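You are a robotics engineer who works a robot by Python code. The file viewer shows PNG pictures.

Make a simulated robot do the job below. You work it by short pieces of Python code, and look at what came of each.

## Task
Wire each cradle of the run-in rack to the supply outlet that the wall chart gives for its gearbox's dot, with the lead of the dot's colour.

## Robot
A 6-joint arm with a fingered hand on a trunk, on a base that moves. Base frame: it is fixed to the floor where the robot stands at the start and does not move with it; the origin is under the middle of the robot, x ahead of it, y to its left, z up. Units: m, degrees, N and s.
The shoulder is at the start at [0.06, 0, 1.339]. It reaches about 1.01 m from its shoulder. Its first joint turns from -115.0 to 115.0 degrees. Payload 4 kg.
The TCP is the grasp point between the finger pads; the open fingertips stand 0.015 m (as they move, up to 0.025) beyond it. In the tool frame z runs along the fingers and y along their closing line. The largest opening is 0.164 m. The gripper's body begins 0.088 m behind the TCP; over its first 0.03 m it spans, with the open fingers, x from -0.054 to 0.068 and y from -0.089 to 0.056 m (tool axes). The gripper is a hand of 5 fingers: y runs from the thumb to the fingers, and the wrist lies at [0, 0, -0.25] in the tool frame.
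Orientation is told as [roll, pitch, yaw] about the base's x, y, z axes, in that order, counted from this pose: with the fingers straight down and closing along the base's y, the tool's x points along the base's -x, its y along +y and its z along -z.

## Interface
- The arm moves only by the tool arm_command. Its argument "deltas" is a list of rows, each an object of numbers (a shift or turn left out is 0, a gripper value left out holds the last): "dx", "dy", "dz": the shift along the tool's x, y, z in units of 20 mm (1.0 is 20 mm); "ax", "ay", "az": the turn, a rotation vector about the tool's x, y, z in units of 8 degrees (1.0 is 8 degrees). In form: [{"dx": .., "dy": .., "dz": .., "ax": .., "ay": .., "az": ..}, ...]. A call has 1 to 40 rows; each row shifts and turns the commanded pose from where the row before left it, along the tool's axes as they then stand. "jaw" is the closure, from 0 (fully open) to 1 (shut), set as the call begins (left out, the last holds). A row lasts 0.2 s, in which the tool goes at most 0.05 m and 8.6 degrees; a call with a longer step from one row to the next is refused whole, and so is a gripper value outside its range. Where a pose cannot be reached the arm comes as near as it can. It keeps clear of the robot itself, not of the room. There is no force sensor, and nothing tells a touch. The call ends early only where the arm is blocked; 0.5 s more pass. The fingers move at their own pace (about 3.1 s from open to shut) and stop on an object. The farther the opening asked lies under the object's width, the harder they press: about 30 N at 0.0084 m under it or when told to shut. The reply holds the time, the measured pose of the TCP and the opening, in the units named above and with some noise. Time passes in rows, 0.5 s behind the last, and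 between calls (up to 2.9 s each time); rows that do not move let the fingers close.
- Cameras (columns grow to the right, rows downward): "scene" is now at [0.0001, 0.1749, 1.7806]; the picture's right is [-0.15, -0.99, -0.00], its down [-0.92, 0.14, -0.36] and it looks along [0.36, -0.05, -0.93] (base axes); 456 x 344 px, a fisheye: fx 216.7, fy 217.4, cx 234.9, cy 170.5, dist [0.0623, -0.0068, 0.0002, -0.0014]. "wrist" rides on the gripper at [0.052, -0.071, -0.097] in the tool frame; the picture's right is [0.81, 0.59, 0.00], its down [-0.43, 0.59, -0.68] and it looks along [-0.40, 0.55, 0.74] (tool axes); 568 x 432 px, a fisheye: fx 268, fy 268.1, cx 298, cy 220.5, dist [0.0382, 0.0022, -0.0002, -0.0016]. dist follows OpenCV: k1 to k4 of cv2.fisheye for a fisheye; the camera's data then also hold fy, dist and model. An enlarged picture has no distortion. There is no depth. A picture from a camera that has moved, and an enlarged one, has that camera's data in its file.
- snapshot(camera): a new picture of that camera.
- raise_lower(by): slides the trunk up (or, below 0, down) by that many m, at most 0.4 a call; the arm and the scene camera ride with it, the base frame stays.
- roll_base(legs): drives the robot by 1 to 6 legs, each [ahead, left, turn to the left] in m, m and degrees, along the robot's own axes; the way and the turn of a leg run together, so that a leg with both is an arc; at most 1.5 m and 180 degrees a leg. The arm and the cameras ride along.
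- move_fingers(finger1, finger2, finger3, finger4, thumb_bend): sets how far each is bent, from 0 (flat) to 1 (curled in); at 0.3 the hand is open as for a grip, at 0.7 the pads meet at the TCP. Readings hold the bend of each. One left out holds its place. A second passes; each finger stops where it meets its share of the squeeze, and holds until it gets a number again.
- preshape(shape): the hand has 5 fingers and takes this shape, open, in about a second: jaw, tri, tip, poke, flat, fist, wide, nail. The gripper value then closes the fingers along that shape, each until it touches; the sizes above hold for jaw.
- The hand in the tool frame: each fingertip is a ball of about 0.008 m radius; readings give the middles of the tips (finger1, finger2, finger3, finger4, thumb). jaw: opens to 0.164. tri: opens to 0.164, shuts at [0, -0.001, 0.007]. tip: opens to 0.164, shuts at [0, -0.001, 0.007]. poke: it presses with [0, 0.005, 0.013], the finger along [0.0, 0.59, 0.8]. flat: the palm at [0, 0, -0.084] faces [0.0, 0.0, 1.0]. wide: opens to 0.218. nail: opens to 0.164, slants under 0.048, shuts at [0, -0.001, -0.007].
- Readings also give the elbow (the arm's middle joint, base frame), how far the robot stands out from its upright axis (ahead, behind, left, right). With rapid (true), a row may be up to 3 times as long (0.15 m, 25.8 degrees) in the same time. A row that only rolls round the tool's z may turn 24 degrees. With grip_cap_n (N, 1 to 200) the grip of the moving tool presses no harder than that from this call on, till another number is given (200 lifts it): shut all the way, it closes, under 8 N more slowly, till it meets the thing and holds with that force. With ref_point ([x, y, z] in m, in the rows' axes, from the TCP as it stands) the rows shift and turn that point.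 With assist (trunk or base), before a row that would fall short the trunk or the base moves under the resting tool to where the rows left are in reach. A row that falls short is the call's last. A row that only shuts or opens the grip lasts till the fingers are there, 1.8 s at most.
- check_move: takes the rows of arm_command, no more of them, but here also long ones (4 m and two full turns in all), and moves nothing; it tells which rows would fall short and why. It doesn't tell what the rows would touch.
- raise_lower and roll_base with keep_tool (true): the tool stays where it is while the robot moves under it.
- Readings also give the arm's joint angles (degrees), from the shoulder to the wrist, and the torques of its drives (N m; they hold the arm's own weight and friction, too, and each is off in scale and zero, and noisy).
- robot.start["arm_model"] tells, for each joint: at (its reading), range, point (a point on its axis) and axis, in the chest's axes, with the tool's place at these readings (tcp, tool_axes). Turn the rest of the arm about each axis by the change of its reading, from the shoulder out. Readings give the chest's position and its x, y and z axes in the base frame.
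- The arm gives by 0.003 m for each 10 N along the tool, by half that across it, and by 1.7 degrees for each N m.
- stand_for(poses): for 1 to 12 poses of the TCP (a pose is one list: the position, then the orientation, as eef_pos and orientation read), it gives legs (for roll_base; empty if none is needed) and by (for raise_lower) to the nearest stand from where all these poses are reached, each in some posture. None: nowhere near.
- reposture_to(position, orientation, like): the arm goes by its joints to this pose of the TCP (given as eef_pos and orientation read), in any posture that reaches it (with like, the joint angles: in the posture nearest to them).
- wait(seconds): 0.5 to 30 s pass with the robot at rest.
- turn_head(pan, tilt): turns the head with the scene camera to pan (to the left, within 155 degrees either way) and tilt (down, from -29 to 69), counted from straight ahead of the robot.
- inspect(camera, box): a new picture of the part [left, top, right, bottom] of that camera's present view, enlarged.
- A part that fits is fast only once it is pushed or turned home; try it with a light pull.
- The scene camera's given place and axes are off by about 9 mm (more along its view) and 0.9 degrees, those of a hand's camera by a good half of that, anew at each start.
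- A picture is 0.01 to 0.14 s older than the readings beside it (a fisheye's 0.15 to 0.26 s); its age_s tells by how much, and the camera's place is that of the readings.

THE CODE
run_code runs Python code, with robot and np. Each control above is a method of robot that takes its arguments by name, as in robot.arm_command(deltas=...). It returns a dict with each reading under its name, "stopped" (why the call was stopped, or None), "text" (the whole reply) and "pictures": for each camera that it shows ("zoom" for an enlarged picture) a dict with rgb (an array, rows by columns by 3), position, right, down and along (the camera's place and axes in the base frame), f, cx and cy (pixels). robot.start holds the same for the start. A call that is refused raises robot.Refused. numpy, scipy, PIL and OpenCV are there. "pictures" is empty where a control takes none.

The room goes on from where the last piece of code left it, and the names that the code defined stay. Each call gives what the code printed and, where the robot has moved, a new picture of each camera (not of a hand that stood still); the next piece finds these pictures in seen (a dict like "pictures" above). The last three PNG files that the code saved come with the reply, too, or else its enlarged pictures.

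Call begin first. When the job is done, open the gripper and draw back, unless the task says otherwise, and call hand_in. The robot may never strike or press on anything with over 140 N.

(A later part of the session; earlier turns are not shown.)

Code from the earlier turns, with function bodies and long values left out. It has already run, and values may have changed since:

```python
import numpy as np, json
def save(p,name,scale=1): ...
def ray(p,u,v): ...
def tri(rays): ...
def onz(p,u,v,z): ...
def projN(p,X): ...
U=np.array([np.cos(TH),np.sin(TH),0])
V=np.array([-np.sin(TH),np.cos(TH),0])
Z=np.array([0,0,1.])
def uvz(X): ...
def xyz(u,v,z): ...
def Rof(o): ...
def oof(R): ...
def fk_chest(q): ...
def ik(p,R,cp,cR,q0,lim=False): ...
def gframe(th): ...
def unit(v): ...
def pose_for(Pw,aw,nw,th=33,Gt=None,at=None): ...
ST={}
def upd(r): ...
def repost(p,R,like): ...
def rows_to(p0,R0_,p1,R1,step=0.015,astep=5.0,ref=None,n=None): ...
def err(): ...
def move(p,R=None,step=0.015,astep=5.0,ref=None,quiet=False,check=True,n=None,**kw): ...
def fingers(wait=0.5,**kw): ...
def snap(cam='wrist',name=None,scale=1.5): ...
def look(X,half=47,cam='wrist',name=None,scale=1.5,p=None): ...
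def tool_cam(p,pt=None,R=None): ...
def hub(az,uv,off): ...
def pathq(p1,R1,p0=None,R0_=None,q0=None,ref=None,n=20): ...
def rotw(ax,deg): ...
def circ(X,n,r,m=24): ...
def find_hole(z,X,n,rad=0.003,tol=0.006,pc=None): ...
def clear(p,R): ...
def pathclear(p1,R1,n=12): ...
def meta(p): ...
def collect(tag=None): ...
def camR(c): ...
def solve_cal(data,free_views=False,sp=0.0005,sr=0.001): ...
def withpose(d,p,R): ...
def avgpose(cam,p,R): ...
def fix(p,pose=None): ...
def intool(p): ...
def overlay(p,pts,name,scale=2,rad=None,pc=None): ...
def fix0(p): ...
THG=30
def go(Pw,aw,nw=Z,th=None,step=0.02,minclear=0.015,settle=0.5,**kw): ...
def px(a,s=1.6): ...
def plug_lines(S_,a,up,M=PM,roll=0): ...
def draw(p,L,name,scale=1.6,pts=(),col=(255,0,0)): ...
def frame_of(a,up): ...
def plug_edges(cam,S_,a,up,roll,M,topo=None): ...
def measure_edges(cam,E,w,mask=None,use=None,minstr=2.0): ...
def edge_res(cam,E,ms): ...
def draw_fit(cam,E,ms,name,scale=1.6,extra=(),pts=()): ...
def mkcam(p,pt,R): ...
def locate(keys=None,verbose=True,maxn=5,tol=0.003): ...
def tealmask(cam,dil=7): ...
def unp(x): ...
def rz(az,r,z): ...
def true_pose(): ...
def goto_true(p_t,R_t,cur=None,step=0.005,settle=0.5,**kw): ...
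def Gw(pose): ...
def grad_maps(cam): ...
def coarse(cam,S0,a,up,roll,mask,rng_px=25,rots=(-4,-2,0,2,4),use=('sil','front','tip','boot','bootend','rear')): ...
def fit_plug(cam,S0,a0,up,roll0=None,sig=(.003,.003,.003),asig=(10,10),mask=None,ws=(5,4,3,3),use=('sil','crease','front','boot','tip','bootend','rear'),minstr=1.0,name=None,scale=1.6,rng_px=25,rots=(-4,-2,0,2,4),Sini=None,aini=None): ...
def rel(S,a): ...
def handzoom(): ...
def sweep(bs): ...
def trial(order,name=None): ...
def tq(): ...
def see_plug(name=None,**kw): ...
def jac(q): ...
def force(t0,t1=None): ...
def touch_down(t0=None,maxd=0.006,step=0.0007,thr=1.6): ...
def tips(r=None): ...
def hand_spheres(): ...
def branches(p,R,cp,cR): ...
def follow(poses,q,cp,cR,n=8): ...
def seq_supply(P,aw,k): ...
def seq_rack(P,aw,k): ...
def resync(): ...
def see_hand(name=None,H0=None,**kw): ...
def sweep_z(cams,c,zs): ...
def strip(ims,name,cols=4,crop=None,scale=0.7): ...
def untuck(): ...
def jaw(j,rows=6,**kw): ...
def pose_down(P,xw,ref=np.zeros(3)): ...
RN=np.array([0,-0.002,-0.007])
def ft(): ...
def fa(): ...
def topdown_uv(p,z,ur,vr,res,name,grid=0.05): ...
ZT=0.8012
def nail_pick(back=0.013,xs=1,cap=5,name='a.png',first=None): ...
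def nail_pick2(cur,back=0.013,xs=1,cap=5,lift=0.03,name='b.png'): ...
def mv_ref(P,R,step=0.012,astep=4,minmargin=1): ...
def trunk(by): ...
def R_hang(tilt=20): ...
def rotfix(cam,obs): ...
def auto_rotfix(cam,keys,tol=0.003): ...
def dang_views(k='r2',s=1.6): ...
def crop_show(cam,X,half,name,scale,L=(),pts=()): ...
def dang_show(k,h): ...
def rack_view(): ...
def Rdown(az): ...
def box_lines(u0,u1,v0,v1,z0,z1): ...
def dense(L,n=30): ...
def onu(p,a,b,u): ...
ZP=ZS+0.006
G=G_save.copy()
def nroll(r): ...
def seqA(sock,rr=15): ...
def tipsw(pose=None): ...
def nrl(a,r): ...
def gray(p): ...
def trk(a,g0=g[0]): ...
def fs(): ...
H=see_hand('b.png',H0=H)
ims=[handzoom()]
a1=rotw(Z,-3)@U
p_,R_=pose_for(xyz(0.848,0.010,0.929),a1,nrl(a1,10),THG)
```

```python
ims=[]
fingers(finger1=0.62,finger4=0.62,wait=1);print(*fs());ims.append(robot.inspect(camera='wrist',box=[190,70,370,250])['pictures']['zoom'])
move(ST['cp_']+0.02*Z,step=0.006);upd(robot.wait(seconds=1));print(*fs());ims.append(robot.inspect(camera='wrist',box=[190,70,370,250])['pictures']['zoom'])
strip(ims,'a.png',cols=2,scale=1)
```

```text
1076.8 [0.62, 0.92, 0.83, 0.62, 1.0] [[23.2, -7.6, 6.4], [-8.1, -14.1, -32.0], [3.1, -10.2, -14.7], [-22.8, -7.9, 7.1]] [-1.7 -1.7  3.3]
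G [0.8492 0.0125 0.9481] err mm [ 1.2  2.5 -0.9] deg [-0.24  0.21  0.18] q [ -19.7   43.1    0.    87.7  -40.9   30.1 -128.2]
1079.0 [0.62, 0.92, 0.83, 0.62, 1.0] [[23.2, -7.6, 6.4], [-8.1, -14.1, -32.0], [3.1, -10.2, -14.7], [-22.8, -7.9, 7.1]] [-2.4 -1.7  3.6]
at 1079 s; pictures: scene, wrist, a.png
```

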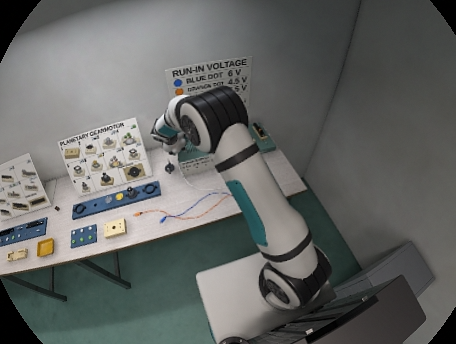

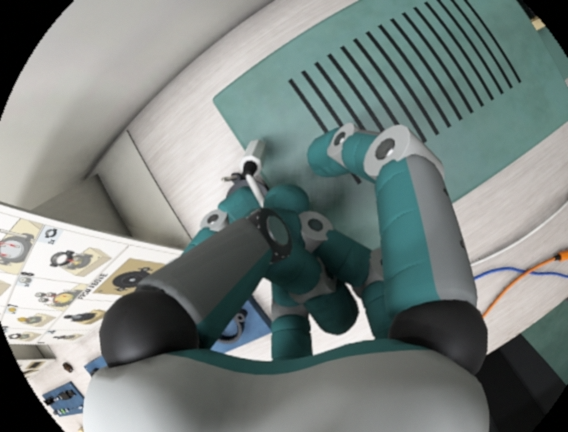

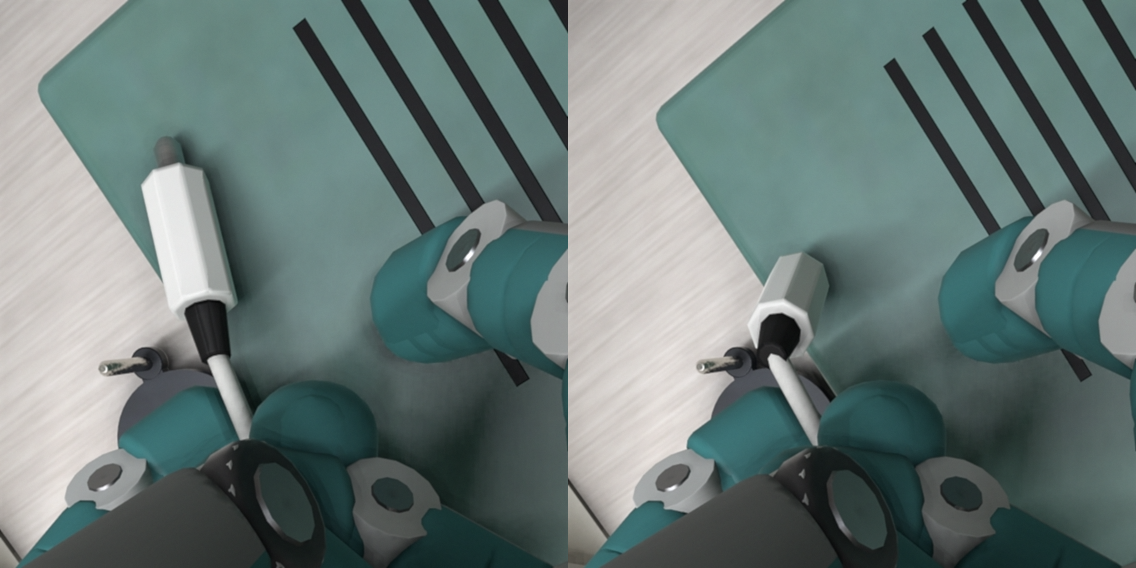

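```python
ims=[]
BX2=[180,90,380,290]
def bz(): return robot.inspect(camera='wrist',box=BX2)['pictures']['zoom']
move(ST['cp_']+0.03*Z-0.02*V,step=0.008);upd(robot.wait(seconds=1.5));ims.append(bz())
z=robot.inspect(camera='scene',box=[150,110,230,190])['pictures']['zoom'];save(z,'b.png',2)
save(ims[0],'a.png',1.6);print(*fs())
```

```text
G [ 0.8481 -0.0079  0.9783] err mm [ 0.1  2.  -0.7] deg [-0.24  0.21  0.18] q [ -17.9   39.4    0.    89.3  -37.9   30.9 -133. ]
1081.8 [0.62, 0.92, 0.83, 0.62, 1.0] [[23.2, -7.6, 6.4], [-8.1, -14.1, -32.0], [3.1, -10.2, -14.7], [-22.7, -7.1, 7.2]] [-3.4 -1.7  4.4]
at 1082 s; pictures: scene, wrist, b.png, a.png
```

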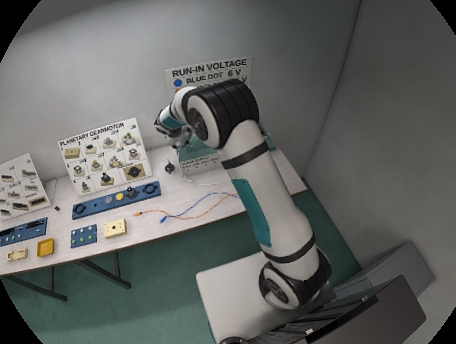

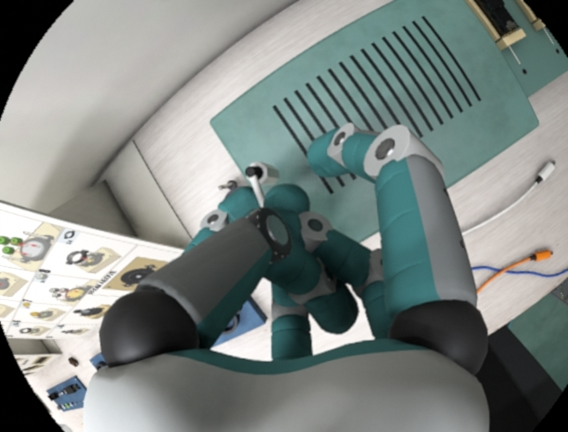

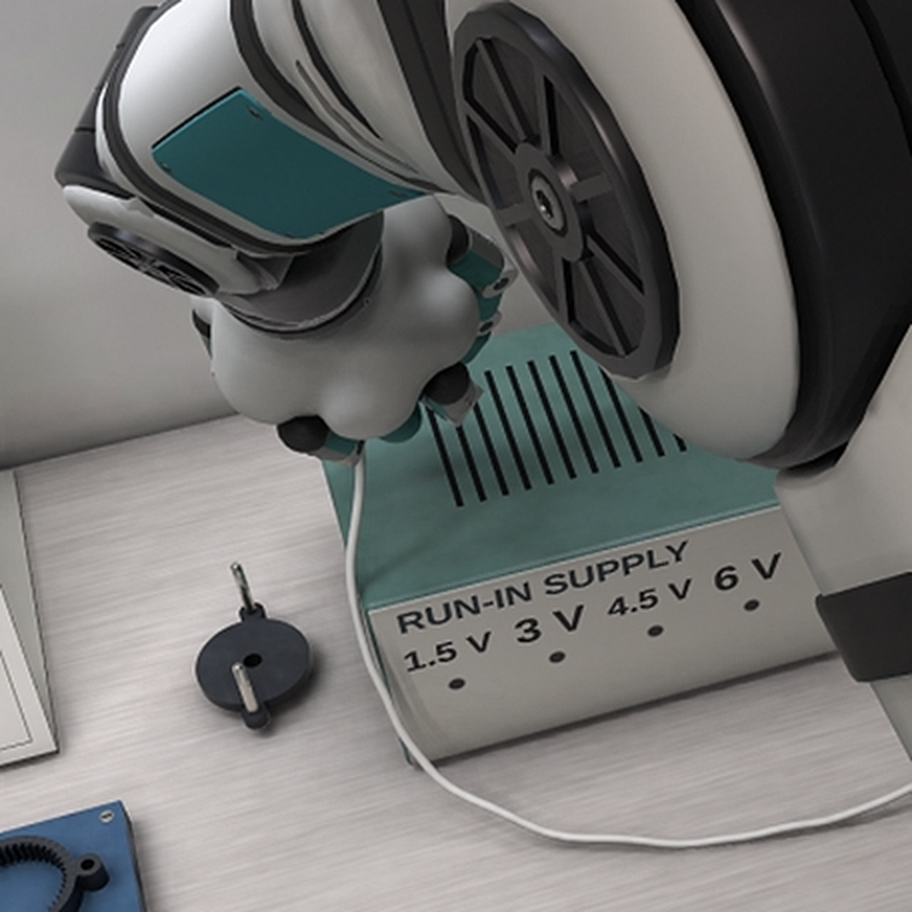

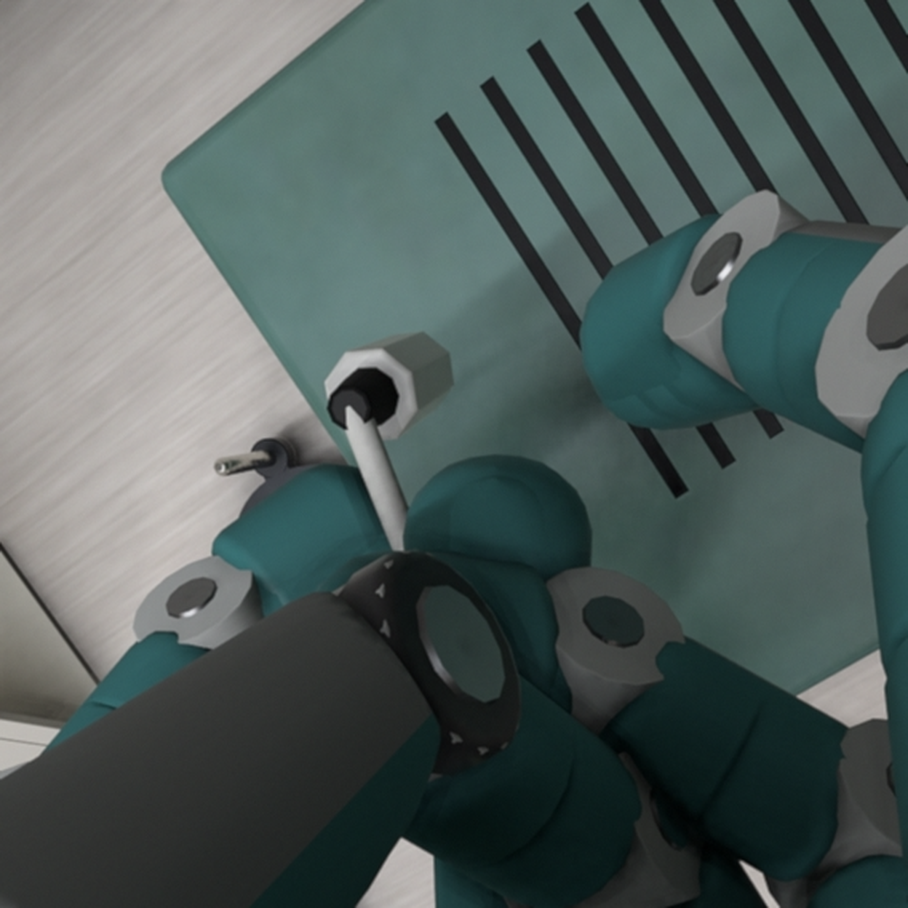

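```python
ims=[]
a1=U;n1=nrl(U,0)
p_,R_=pose_for(xyz(0.845,-0.07,0.975),a1,nrl(U,8),THG);mv_ref(p_+R_@G,R_,step=0.008);upd(robot.wait(seconds=1.5));ims.append(bz())
pc=fix(snap())
mv_ref(xyz(0.845,-0.07,0.955),R_,step=0.005);upd(robot.wait(seconds=0.5));ims.append(bz())
mv_ref(xyz(0.832,-0.07,0.942),R_,step=0.005);upd(robot.wait(seconds=0.5));ims.append(bz())
mv_ref(xyz(0.822,-0.07,0.932),R_,step=0.005);upd(robot.wait(seconds=0.5));ims.append(bz())
strip(ims,'a.png',cols=4,scale=0.7)
```

```text
G [ 0.8458 -0.0696  0.9739] err mm [ 0.8  0.4 -1.1] deg [-0.06  0.13 -0.01] q [ -10.9   36.5    0.    94.8  -32.3   23.2 -144.6]
G [ 0.8449 -0.0685  0.9539] err mm [-0.2  1.5 -1.1] deg [-0.13 -0.06  0.01] q [ -11.    38.5    0.    94.8  -35.    21.6 -141.5]
G [ 0.8336 -0.0685  0.9412] err mm [ 1.6  1.6 -0.8] deg [-0.09  0.03 -0.1 ] q [ -11.2   38.3    0.    97.5  -39.5   19.6 -136.7]
G [ 0.8246 -0.0677  0.9303] err mm [ 2.6  2.3 -1.7] deg [-0.09  0.03 -0.1 ] q [ -11.4   38.3    0.    99.5  -43.3   18.3 -132.4]
at 1093 s; pictures: scene, wrist, a.png
```

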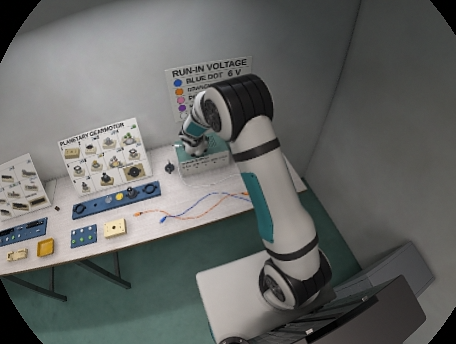

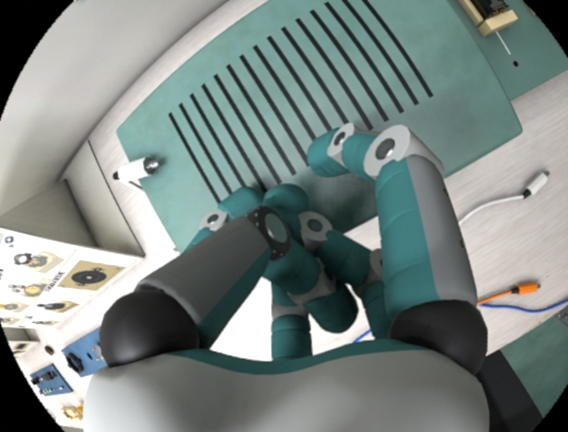

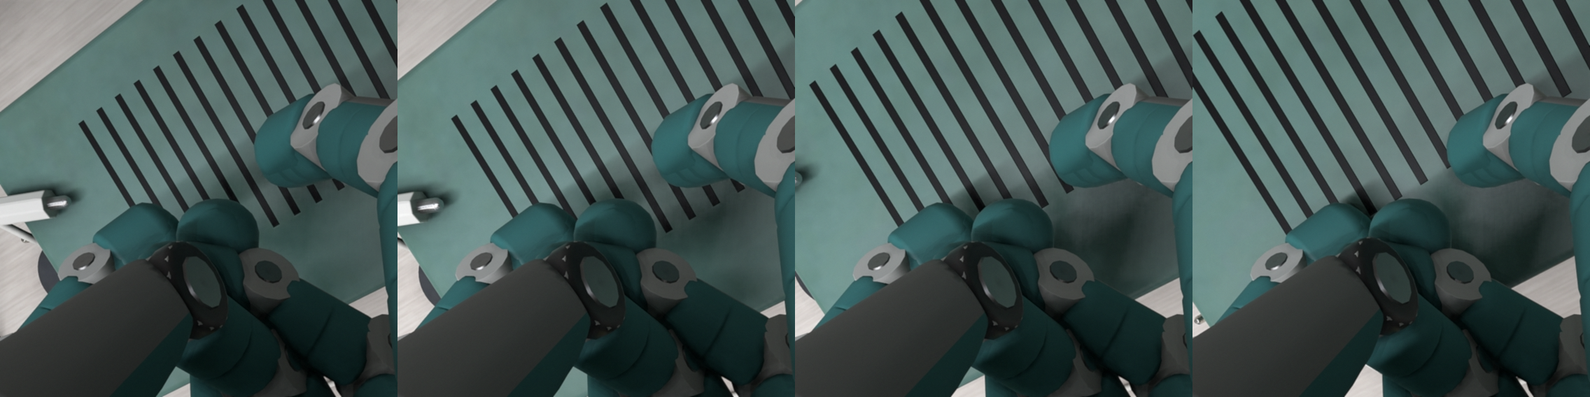

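```python
mv_ref(xyz(0.83,-0.04,0.985),R_,step=0.012);upd(robot.wait(seconds=0.5))
pc=fix(snap());z1=mkcam(look(xyz(0.87,0.03,0.918),50,p=pc),*pc['tool']);save(z1,'a.png',1.5)
z=robot.inspect(camera='scene',box=[150,120,230,200])['pictures']['zoom'];save(z,'b.png',2)
```

```text
G [ 0.8288 -0.0384  0.9845] err mm [-1.2  1.6 -0.5] deg [-0.09  0.03 -0.1 ] q [ -14.4   34.5    0.    96.5  -34.6   24.9 -139.6]
at 1095 s; pictures: scene, wrist, a.png, b.png
```

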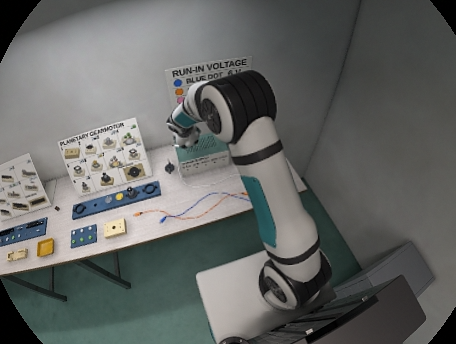

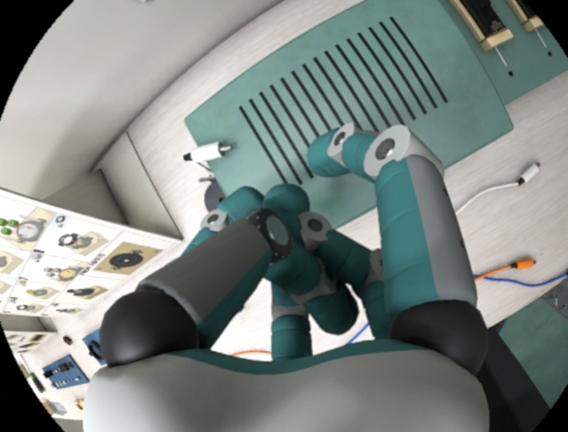

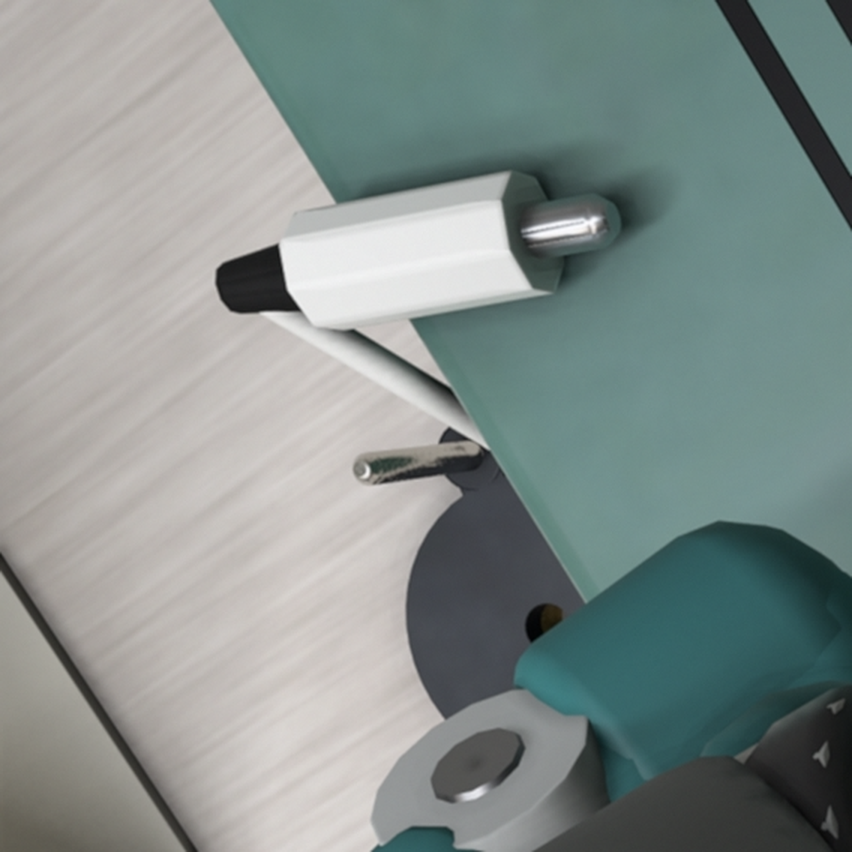

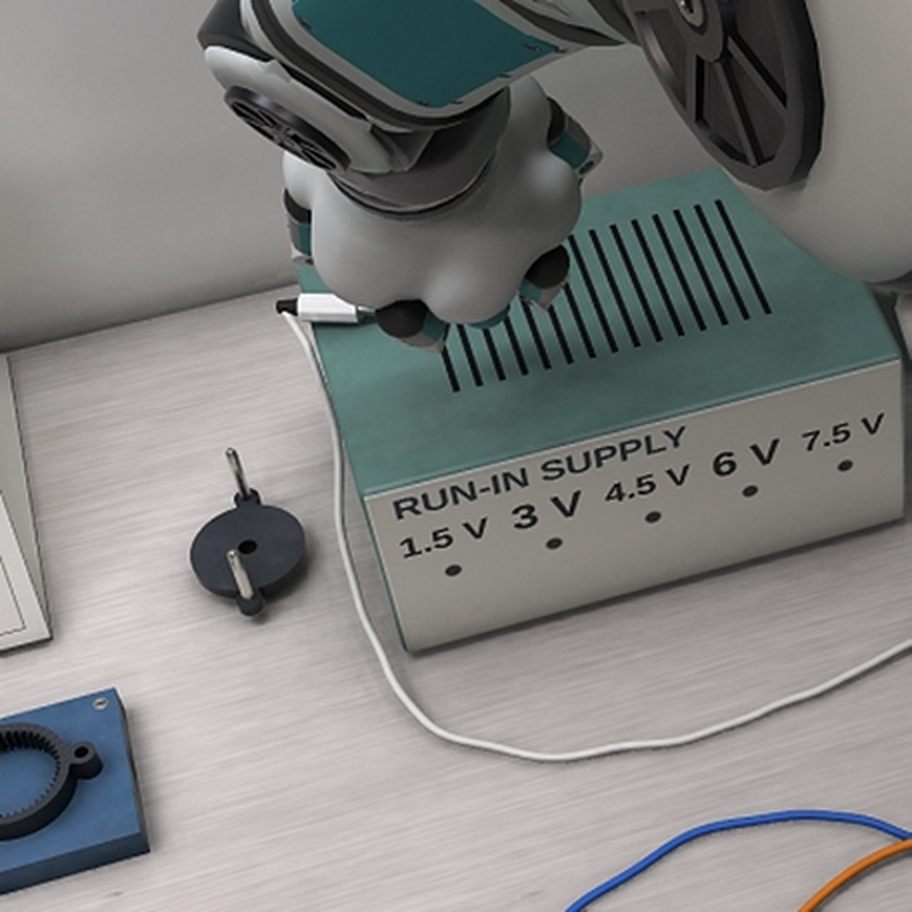

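```python
Sh=onz(z1,*px((535,232),1.5),ZP);Re=onz(z1,*px((300,270),1.5),ZP);print(uvz(Sh),uvz(Re))
PL=dict(S=Sh,a=unit(Sh-Re),roll=None);cur=see_plug('a.png',asig=(2,10))
pA=fix(snap());save(pA,'b.png',1.6)
mv_ref(xyz(0.76,0.03,0.985),R_,step=0.015);upd(robot.wait(seconds=0.5));pB=fix(snap());save(pB,'c.png',1.6)
```

```text
[0.8848 0.0094 0.9185] [0.8957 0.0348 0.9185]
plug [0.8849 0.0095 0.9185] [-0.3764 -0.9263 -0.0183] score 38.9 67 [-0.01  0.15 -0.04] [-1.  -1.2]
G [0.7597 0.0313 0.9824] err mm [-0.3  1.4 -2.6] deg [-0.09  0.03 -0.1 ] q [ -23.7   28.9    0.   106.1  -44.6   26.2 -121.5]
at 1098 s; pictures: scene, wrist, a.png, b.png, c.png
```

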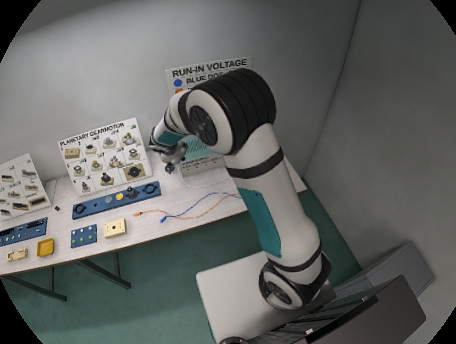

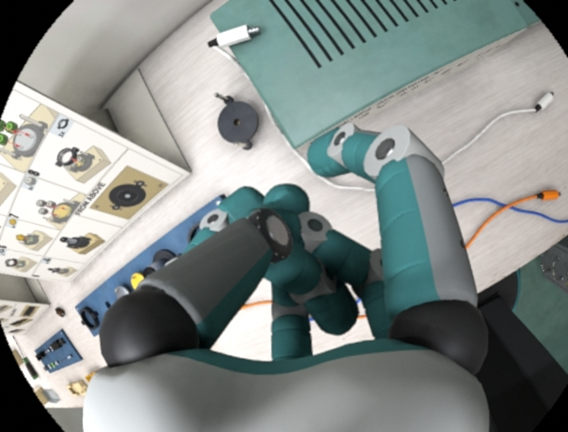

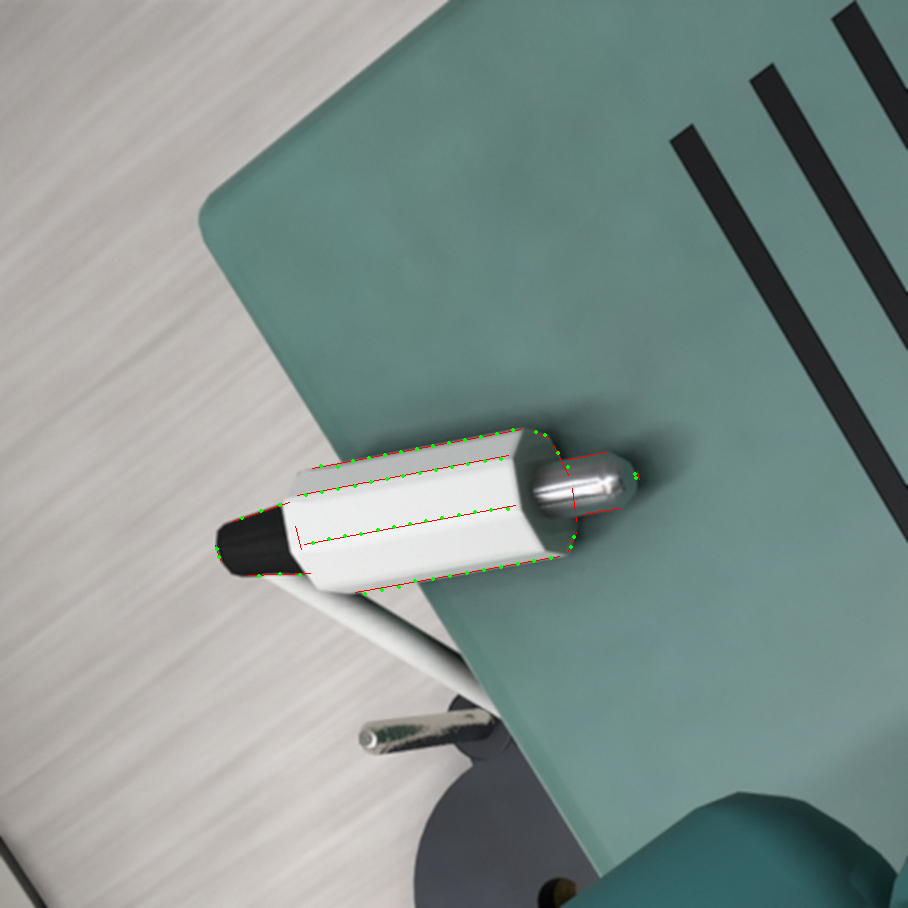

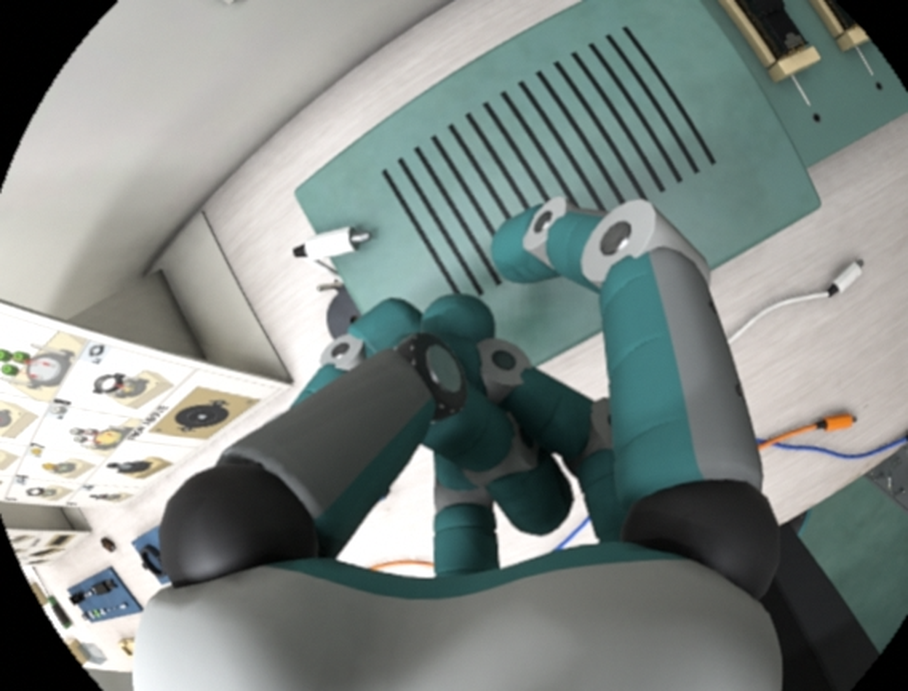

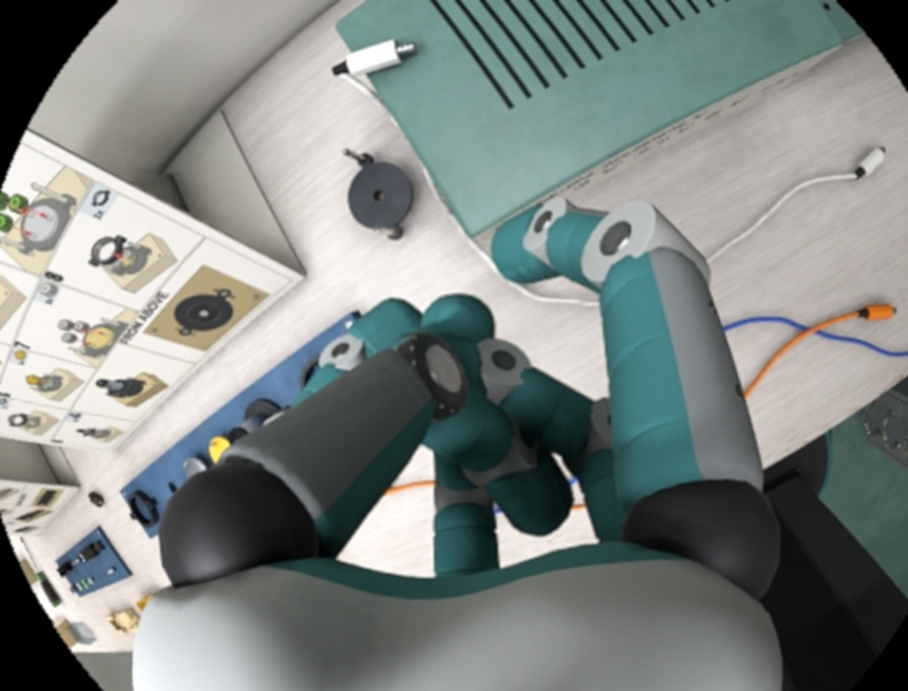

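```python
X,e=tri([ray(pA,*px((292,382))),ray(pB,*px((304,276)))]);print(uvz(X),e)
print(uvz(onz(pA,*px((204,211)),ZT)),uvz(onz(pB,*px((221,112)),ZT)))
o,d=ray(pB,*px((60,152)));print(uvz(o+d*((X@V-o@V)/(d@V))))
a=PL['a'];Pg=PL['S']-0.012*a
for xs in (1,-1):
    p_,R_=pose_down(Pg,xs*a,RN)
    print(xs,[uvz(p_+R_@np.array(c)) for c in ([0.121,-0.039,0],[-0.121,-0.039,0],[0.055,-0.075,-0.112])],branches(p_,R_,ST['cp'],ST['cR']))
```

```text
[0.851  0.1832 0.7977] [0.00013622803543726807, 0.00013622803543717786]
[1.0379 0.1773 0.8012] [1.0367 0.1801 0.8012]
[0.9539 0.1832 0.9851]
1 [array([ 0.8781, -0.1054,  0.9115]), array([0.9692, 0.1188, 0.9115]), array([ 0.9363, -0.0578,  1.0235])] [array([ -12.8502,   75.7499,    0.    ,   27.7201,    0.1131,   76.4297, -145.4563])]
-1 [array([0.9006, 0.1466, 0.9115]), array([ 0.8095, -0.0776,  0.9115]), array([0.8424, 0.099 , 1.0235])] [array([-12.6806,  77.9229,   0.    ,  23.6474,   0.1126,  78.3298,  34.3779])]
at 1098 s; pictures: none, as the robot has not moved
```

```python
mv_ref(xyz(0.74,0.0,1.0),R_,step=0.015)
untuck();ims=[]
for sh in ('tri','tip','jaw'):
    upd(robot.preshape(shape=sh));jaw(0.5,8,grip_cap_n=200);print(sh,ST['r']['opening'],fa());jaw(0.8,8);print(ST['r']['opening'],fa());jaw(0.93,6);print(ST['r']['opening'],fa(),ST['r']['bend']);ims.append(snap())
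strip(ims,'a.png',cols=3,scale=1)
```

```text
{'q': array([ -13.6114,   36.4815,    0.    ,   84.1154,    0.1262,   59.3014, -324.7332]), 'margin': np.float64(-152.7332460765217), 'j6': np.float64(19.520019698532348), 'jump': np.float64(16.403372566707787)}
Traceback (most recent call last):
  File "code110", line 2, in <module>
    mv_ref(xyz(0.74,0.0,1.0),R_,step=0.015)
    ~~~~~~^^^^^^^^^^^^^^^^^^^^^^^^^^^^^^^^^
  File "code56", line 6, in mv_ref
    if c['margin']<minmargin or c['j6']<4: print(c);raise RuntimeError('path')
                                                    ^^^^^^^^^^^^^^^^^^^^^^^^^^
RuntimeError: path
at 1098 s; pictures: none, as the robot has not moved
```

```python
mv_ref(xyz(0.74,0.0,1.0),ST['cR_'],step=0.015)
untuck();ims=[]
for sh in ('tri','tip','jaw'):
    upd(robot.preshape(shape=sh));jaw(0.5,8,grip_cap_n=200);print(sh,ST['r']['opening'],fa());jaw(0.8,8);print(ST['r']['opening'],fa());jaw(0.93,6);print(ST['r']['opening'],fa(),ST['r']['bend']);ims.append(snap())
strip(ims,'a.png',cols=3,scale=1)
```

```text
G [0.7401 0.0006 0.9994] err mm [ 0.1  0.6 -0.6] deg [-0.13 -0.06  0.01] q [ -21.2   23.6    0.   111.8  -44.3   24.6 -123.7]
tri 0.0811 [[112, -38, -11], [29, 40, 7], [-29, 40, 7], [-111, -36, -9], [-1, -49, 7]]
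0.0322 [[113, -37, -11], [15, 20, 7], [-14, 20, 6], [-111, -36, -9], [0, -24, 7]]
0.0107 [[111, -36, -10], [8, 10, 6], [-8, 11, 7], [-112, -37, -11], [0, -14, 6]] [0.0, 0.68, 0.67, 0.0, 0.67]
tip 0.0804 [[111, -36, -10], [28, 38, 7], [-29, 39, 6], [-112, -36, -11], [0, -49, 7]]
0.0318 [[111, -36, -10], [14, 20, 7], [-13, 19, 6], [-112, -36, -11], [0, -24, 7]]
0.0112 [[113, -36, -11], [8, 10, 6], [-8, 11, 7], [-112, -37, -11], [0, -13, 7]] [0.0, 0.68, 0.67, 0.0, 0.67]
jaw 0.0809 [[46, -14, 8], [29, 38, 6], [-28, 41, 6], [-46, -15, 7], [1, -50, 7]]
0.0326 [[22, -8, 6], [13, 19, 7], [-14, 19, 7], [-23, -8, 6], [0, -24, 7]]
0.0112 [[12, -3, 6], [8, 10, 6], [-8, 11, 6], [-12, -4, 6], [0, -14, 7]] [0.67, 0.68, 0.68, 0.68, 0.67]
at 1134 s; pictures: scene, wrist, a.png
```

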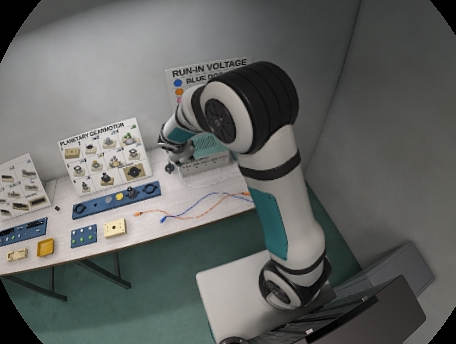

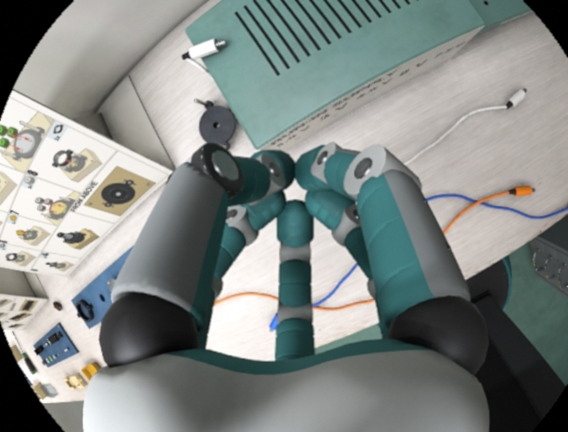

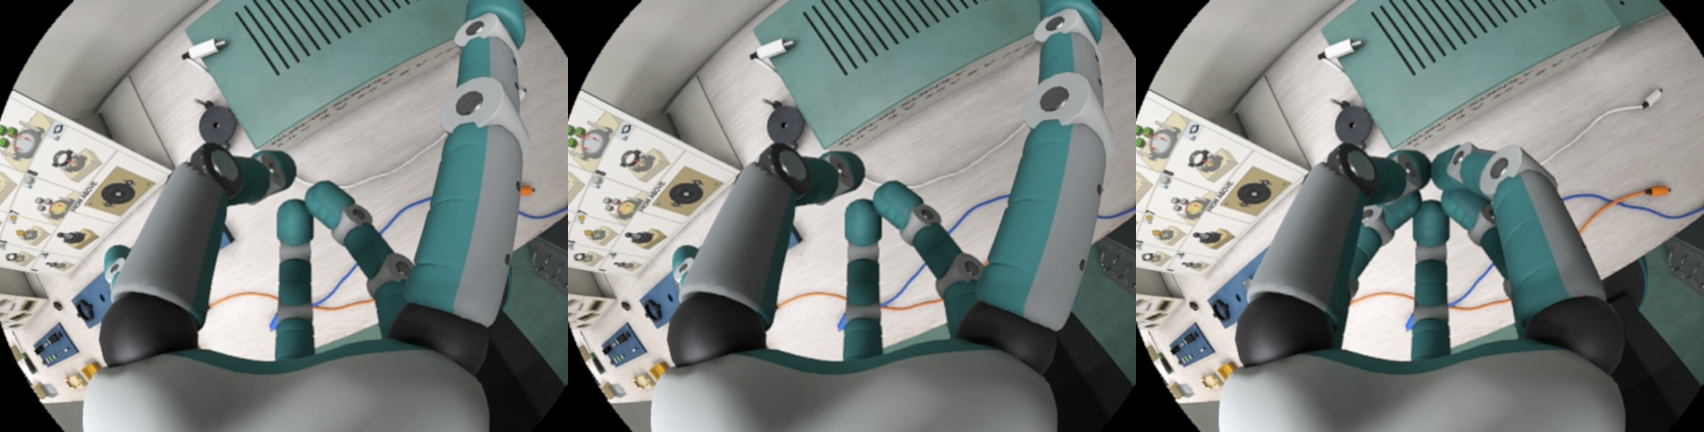

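```python
upd(robot.preshape(shape='nail'));jaw(0.85,14,grip_cap_n=200)
G=RN.copy();HB=[240,140,360,260]
mv_ref(xyz(0.76,0.0,1.0),Rdown(180),step=0.015,astep=7)
mv_ref(xyz(0.80,0.0,0.99),Rdown(70),step=0.015,astep=7)
mv_ref(xyz(0.88,0.015,0.975),Rdown(68),step=0.015,astep=7)
cur=nail_pick(back=0.011,xs=-1)
```

```text
G [0.7612 0.002  1.0005] err mm [1.2 2.  0.5] deg [-0.09  0.03  0.1 ] q [-13.9  40.3   0.   80.1  -0.1  59.5 -76.5]
G [0.8007 0.0022 0.9895] err mm [ 0.7  2.2 -0.5] deg [0.13 0.15 0.  ] q [-12.8  47.8   0.   68.6   0.2  63.6  32.3]
G [0.881  0.0163 0.9727] err mm [ 1.   1.3 -2.3] deg [0.13 0.15 0.1 ] q [-12.5  69.3   0.   31.9   0.2  78.8  34.1]
{'q': array([-12.7193,  75.6134,   0.    ,  22.9983,   0.0908,  81.2364,  34.4193]), 'margin': np.float64(-0.23643881443615555), 'j6': np.float64(78.55760739975575), 'jump': np.float64(0.6797400756672758)}
Traceback (most recent call last):
  File "code112", line 7, in <module>
    cur=nail_pick(back=0.011,xs=-1)
  File "code55", line 7, in nail_pick
    if c['margin']<1 or c['j6']<6: print(c);raise RuntimeError('path')
                                            ^^^^^^^^^^^^^^^^^^^^^^^^^^
RuntimeError: path
at 1150 s; pictures: scene, wrist
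```

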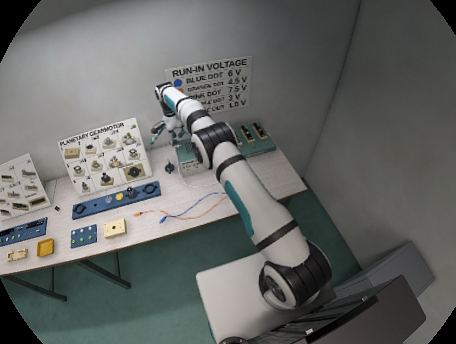

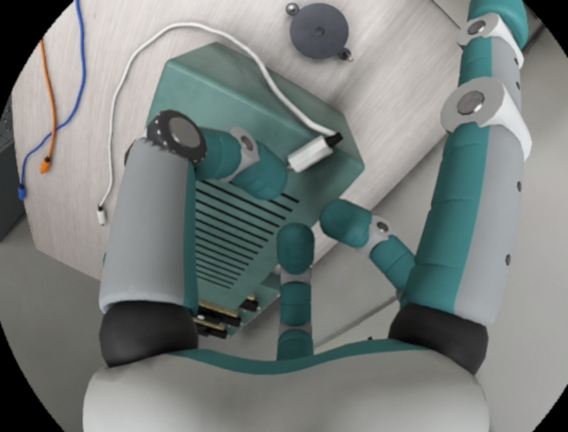

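```python
mv_ref(xyz(0.82,0.015,0.985),Rdown(68),step=0.015)
upd(robot.roll_base(legs=[[0.04,0,0]]));resync();print(uvz(ST['cp']))
cur=nail_pick(back=0.011,xs=-1)
```

```text
G [0.8209 0.0153 0.9845] err mm [ 0.9  0.3 -0.5] deg [0.14 0.01 0.1 ] q [-13.6  52.3   0.   61.4   0.2  66.2  35. ]
[ 0.1365 -0.1437  1.171 ]
G [0.8855 0.0216 0.9546] err mm [-3.5  1.9  1.1] deg [-0.22  0.06  0.21] q [-13.7  59.7   0.   52.3  -0.1  67.9  35.3]
plug [0.8857 0.0083 0.9185] [-0.3762 -0.9265  0.0026] score 43.7 63 [ 0.24  1.15 -0.63] [ 0.1 -0. ]
at 1154 s; pictures: scene, wrist, a.png
```

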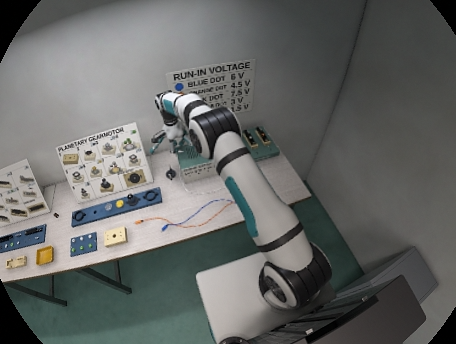

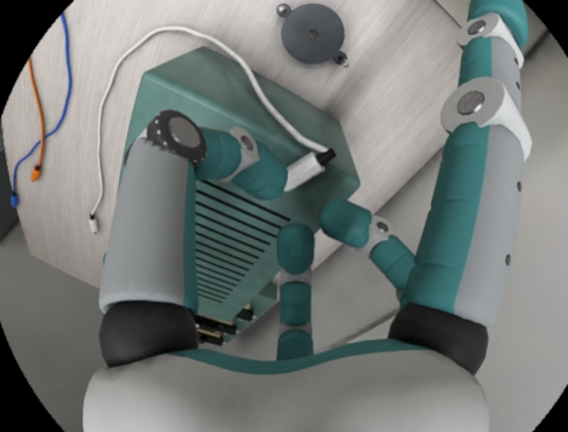

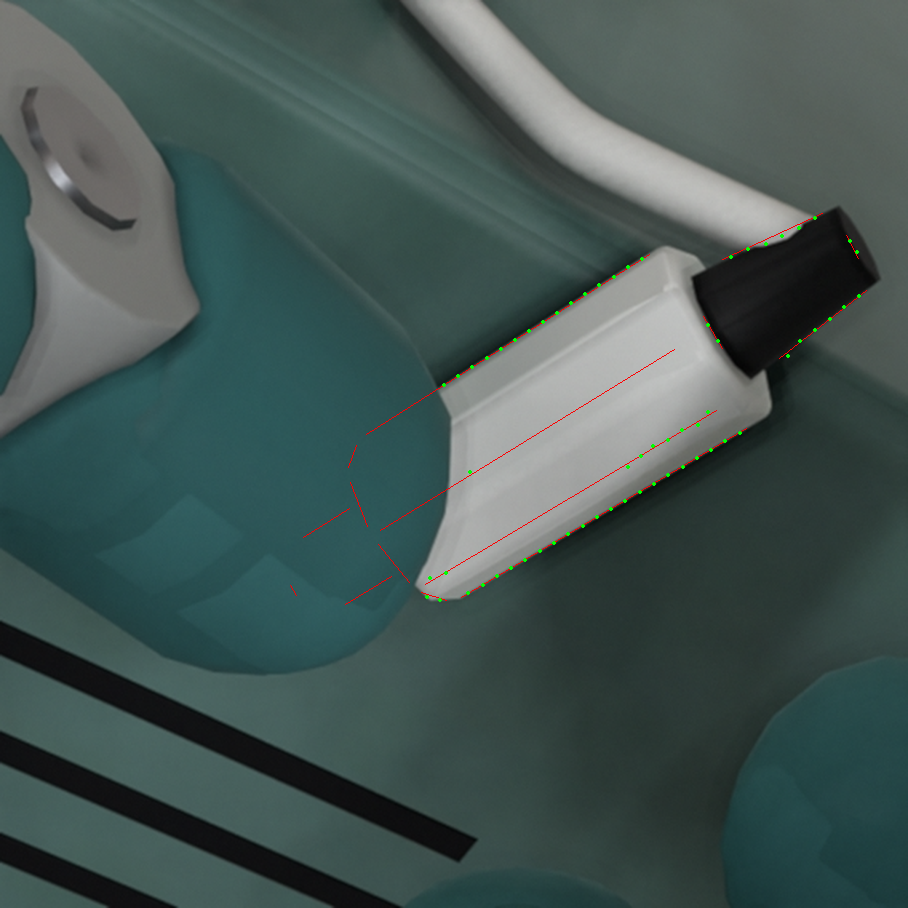

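```python
nail_pick2(cur,back=0.012,xs=-1);print(fa(),ST['r']['bend'])
```

```text
plug [0.8847 0.0078 0.9185] [-0.3685 -0.9296 -0.0125] score 41.8 74 [ 0.87 -0.06  0.75] [-0.7 -0.5]
G [0.89   0.0182 0.9227] err mm [-2.5  0.9  2.3] deg [ 0.03 -0.44  0.01] q [-13.3  63.    0.   50.9   0.2  65.9  34.3]
1.0 cmd z 0.9194 [0.8892 0.02   0.9217] [-0.2 -0.  -0.2] [ 0.12 -0.04 -0.05]
2.0 cmd z 0.9184 [0.891  0.0195 0.9204] [ 0.2 -0.2  0.2] [0.36 0.   0.05]
3.0 cmd z 0.9174 [0.8909 0.0196 0.9204] [ 0.1 -0.2  0.5] [0.49 0.02 0.01]
4.0 cmd z 0.9164 [0.8891 0.0192 0.9205] [0.2 0.4 2.4] [ 2.22 -0.09  0.08]
0.0137 [[8.0, 10.4, -8.4], [-8.1, 12.4, -7.9], [-0.3, -14.0, -8.0]] [-1.6 -1.4  3.6]
G [0.891  0.0193 0.9489] err mm [-1.5  2.   2.5] deg [-0.04 -0.38  0.01] q [-13.4  61.4   0.   50.    0.1  68.5  34.4]
0.0128 [[8.1, 10.7, -7.6], [-6.9, 11.7, -9.2], [0.3, -12.1, -7.9]]
[[95, -32, 3], [8, 11, -8], [-7, 12, -9], [-98, -32, 1], [0, -12, -8]] [0.22, 0.73, 0.73, 0.18, 0.61]
at 1164 s; pictures: scene, wrist, b.png
```

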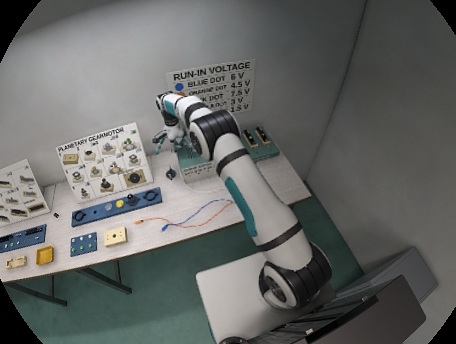

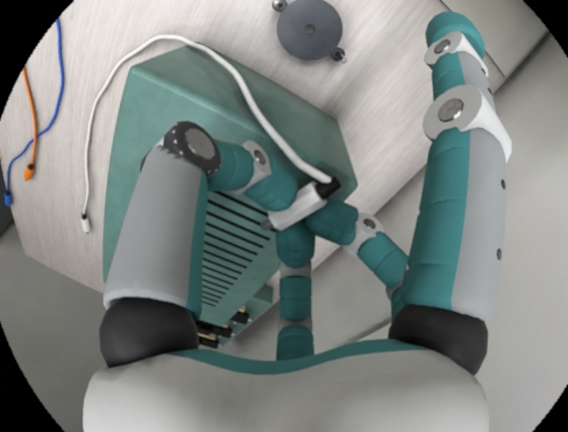

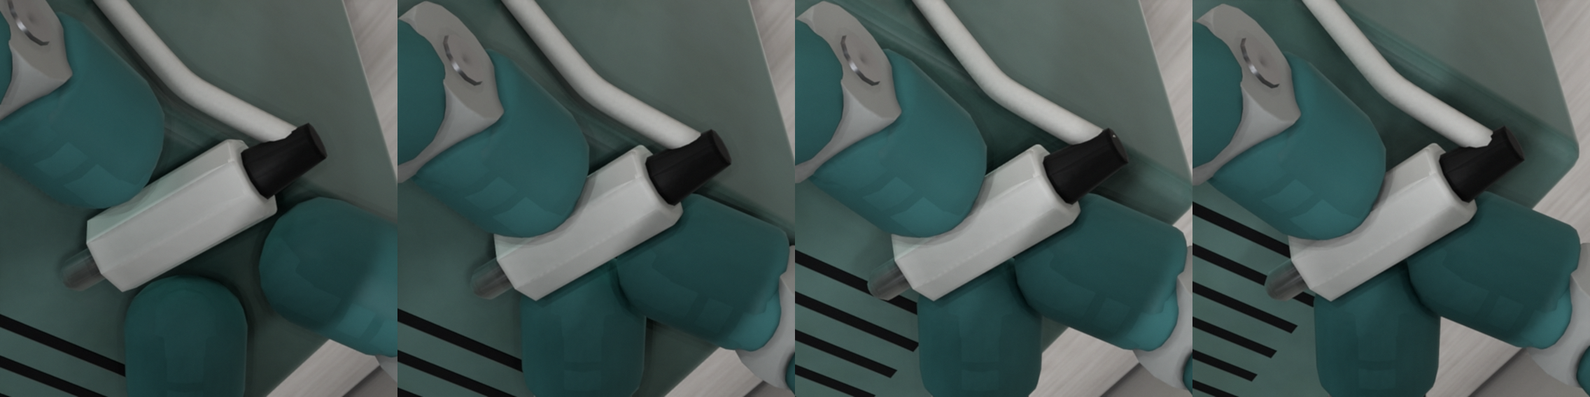

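```python
def see_nail(xs=-1,name=None,back=0.012):
    z2=intool(handzoom());a0=np.array([xs,0,0.]);H=fit_plug(z2,RN+back*a0,a0,np.array([0,0,-1.]),None,name=name,sig=(.003,.0007,.001),asig=(4,6),rng_px=40,rots=(-6,-3,0,3,6))
    print('in nail S',(H['S']*1000).round(1),'a',H['a'].round(3),'score',H['score'],H['n']);return H
mv_ref(xyz(0.84,0.035,0.96),Rdown(90),step=0.012,astep=5)
mv_ref(xyz(0.775,0.01,0.95),Rdown(150),step=0.012,astep=6)
mv_ref(xyz(0.765,-0.03,0.945),Rdown(180),step=0.012,astep=6)
mv_ref(xyz(0.795,-0.03,0.942),Rdown(180),step=0.012,astep=6);upd(robot.wait(seconds=0.5))
H=see_nail(name='a.png');print(fa())
fingers(finger1=0.0,finger4=0.0,wait=1);print(fa(),ST['r']['bend'])
H=see_nail(name='b.png')
```

```text
G [0.8368 0.038  0.9626] err mm [-3.1  3.   2.6] deg [-0.07 -0.19  0.  ] q [-16.   50.5   0.   67.9   0.   61.3  15.5]
G [0.7729 0.012  0.9515] err mm [-2.1  2.   1.5] deg [-0.01 -0.14  0.  ] q [-15.5  40.5   0.   87.4   0.   51.8 -44.9]
G [ 0.7621 -0.0282  0.9469] err mm [-2.8  1.7  1.9] deg [-0.2  -0.25 -0.1 ] q [-12.1  38.2   0.   92.2  -0.2  49.3 -78. ]
G [ 0.794  -0.0276  0.9435] err mm [-1.   2.4  1.5] deg [-0.26 -0.12 -0.1 ] q [-11.6  42.7   0.   84.9  -0.2  52.2 -78.5]
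in nail S [-10.4  -1.9  -7.1] a [-0.999  0.041  0.018] score 34.8 60
[[95, -32, 3], [8, 10, -8], [-7, 10, -8], [-98, -32, 1], [0, -12, -8]]
[[104, -33, -4], [8, 10, -8], [-7, 10, -8], [-100, -33, -1], [0, -12, -8]] [0.14, 0.73, 0.73, 0.15, 0.61]
in nail S [-10.5  -1.4  -7.1] a [-0.999  0.047  0.016] score 29.6 59
at 1173 s; pictures: scene, wrist, a.png, b.png
```

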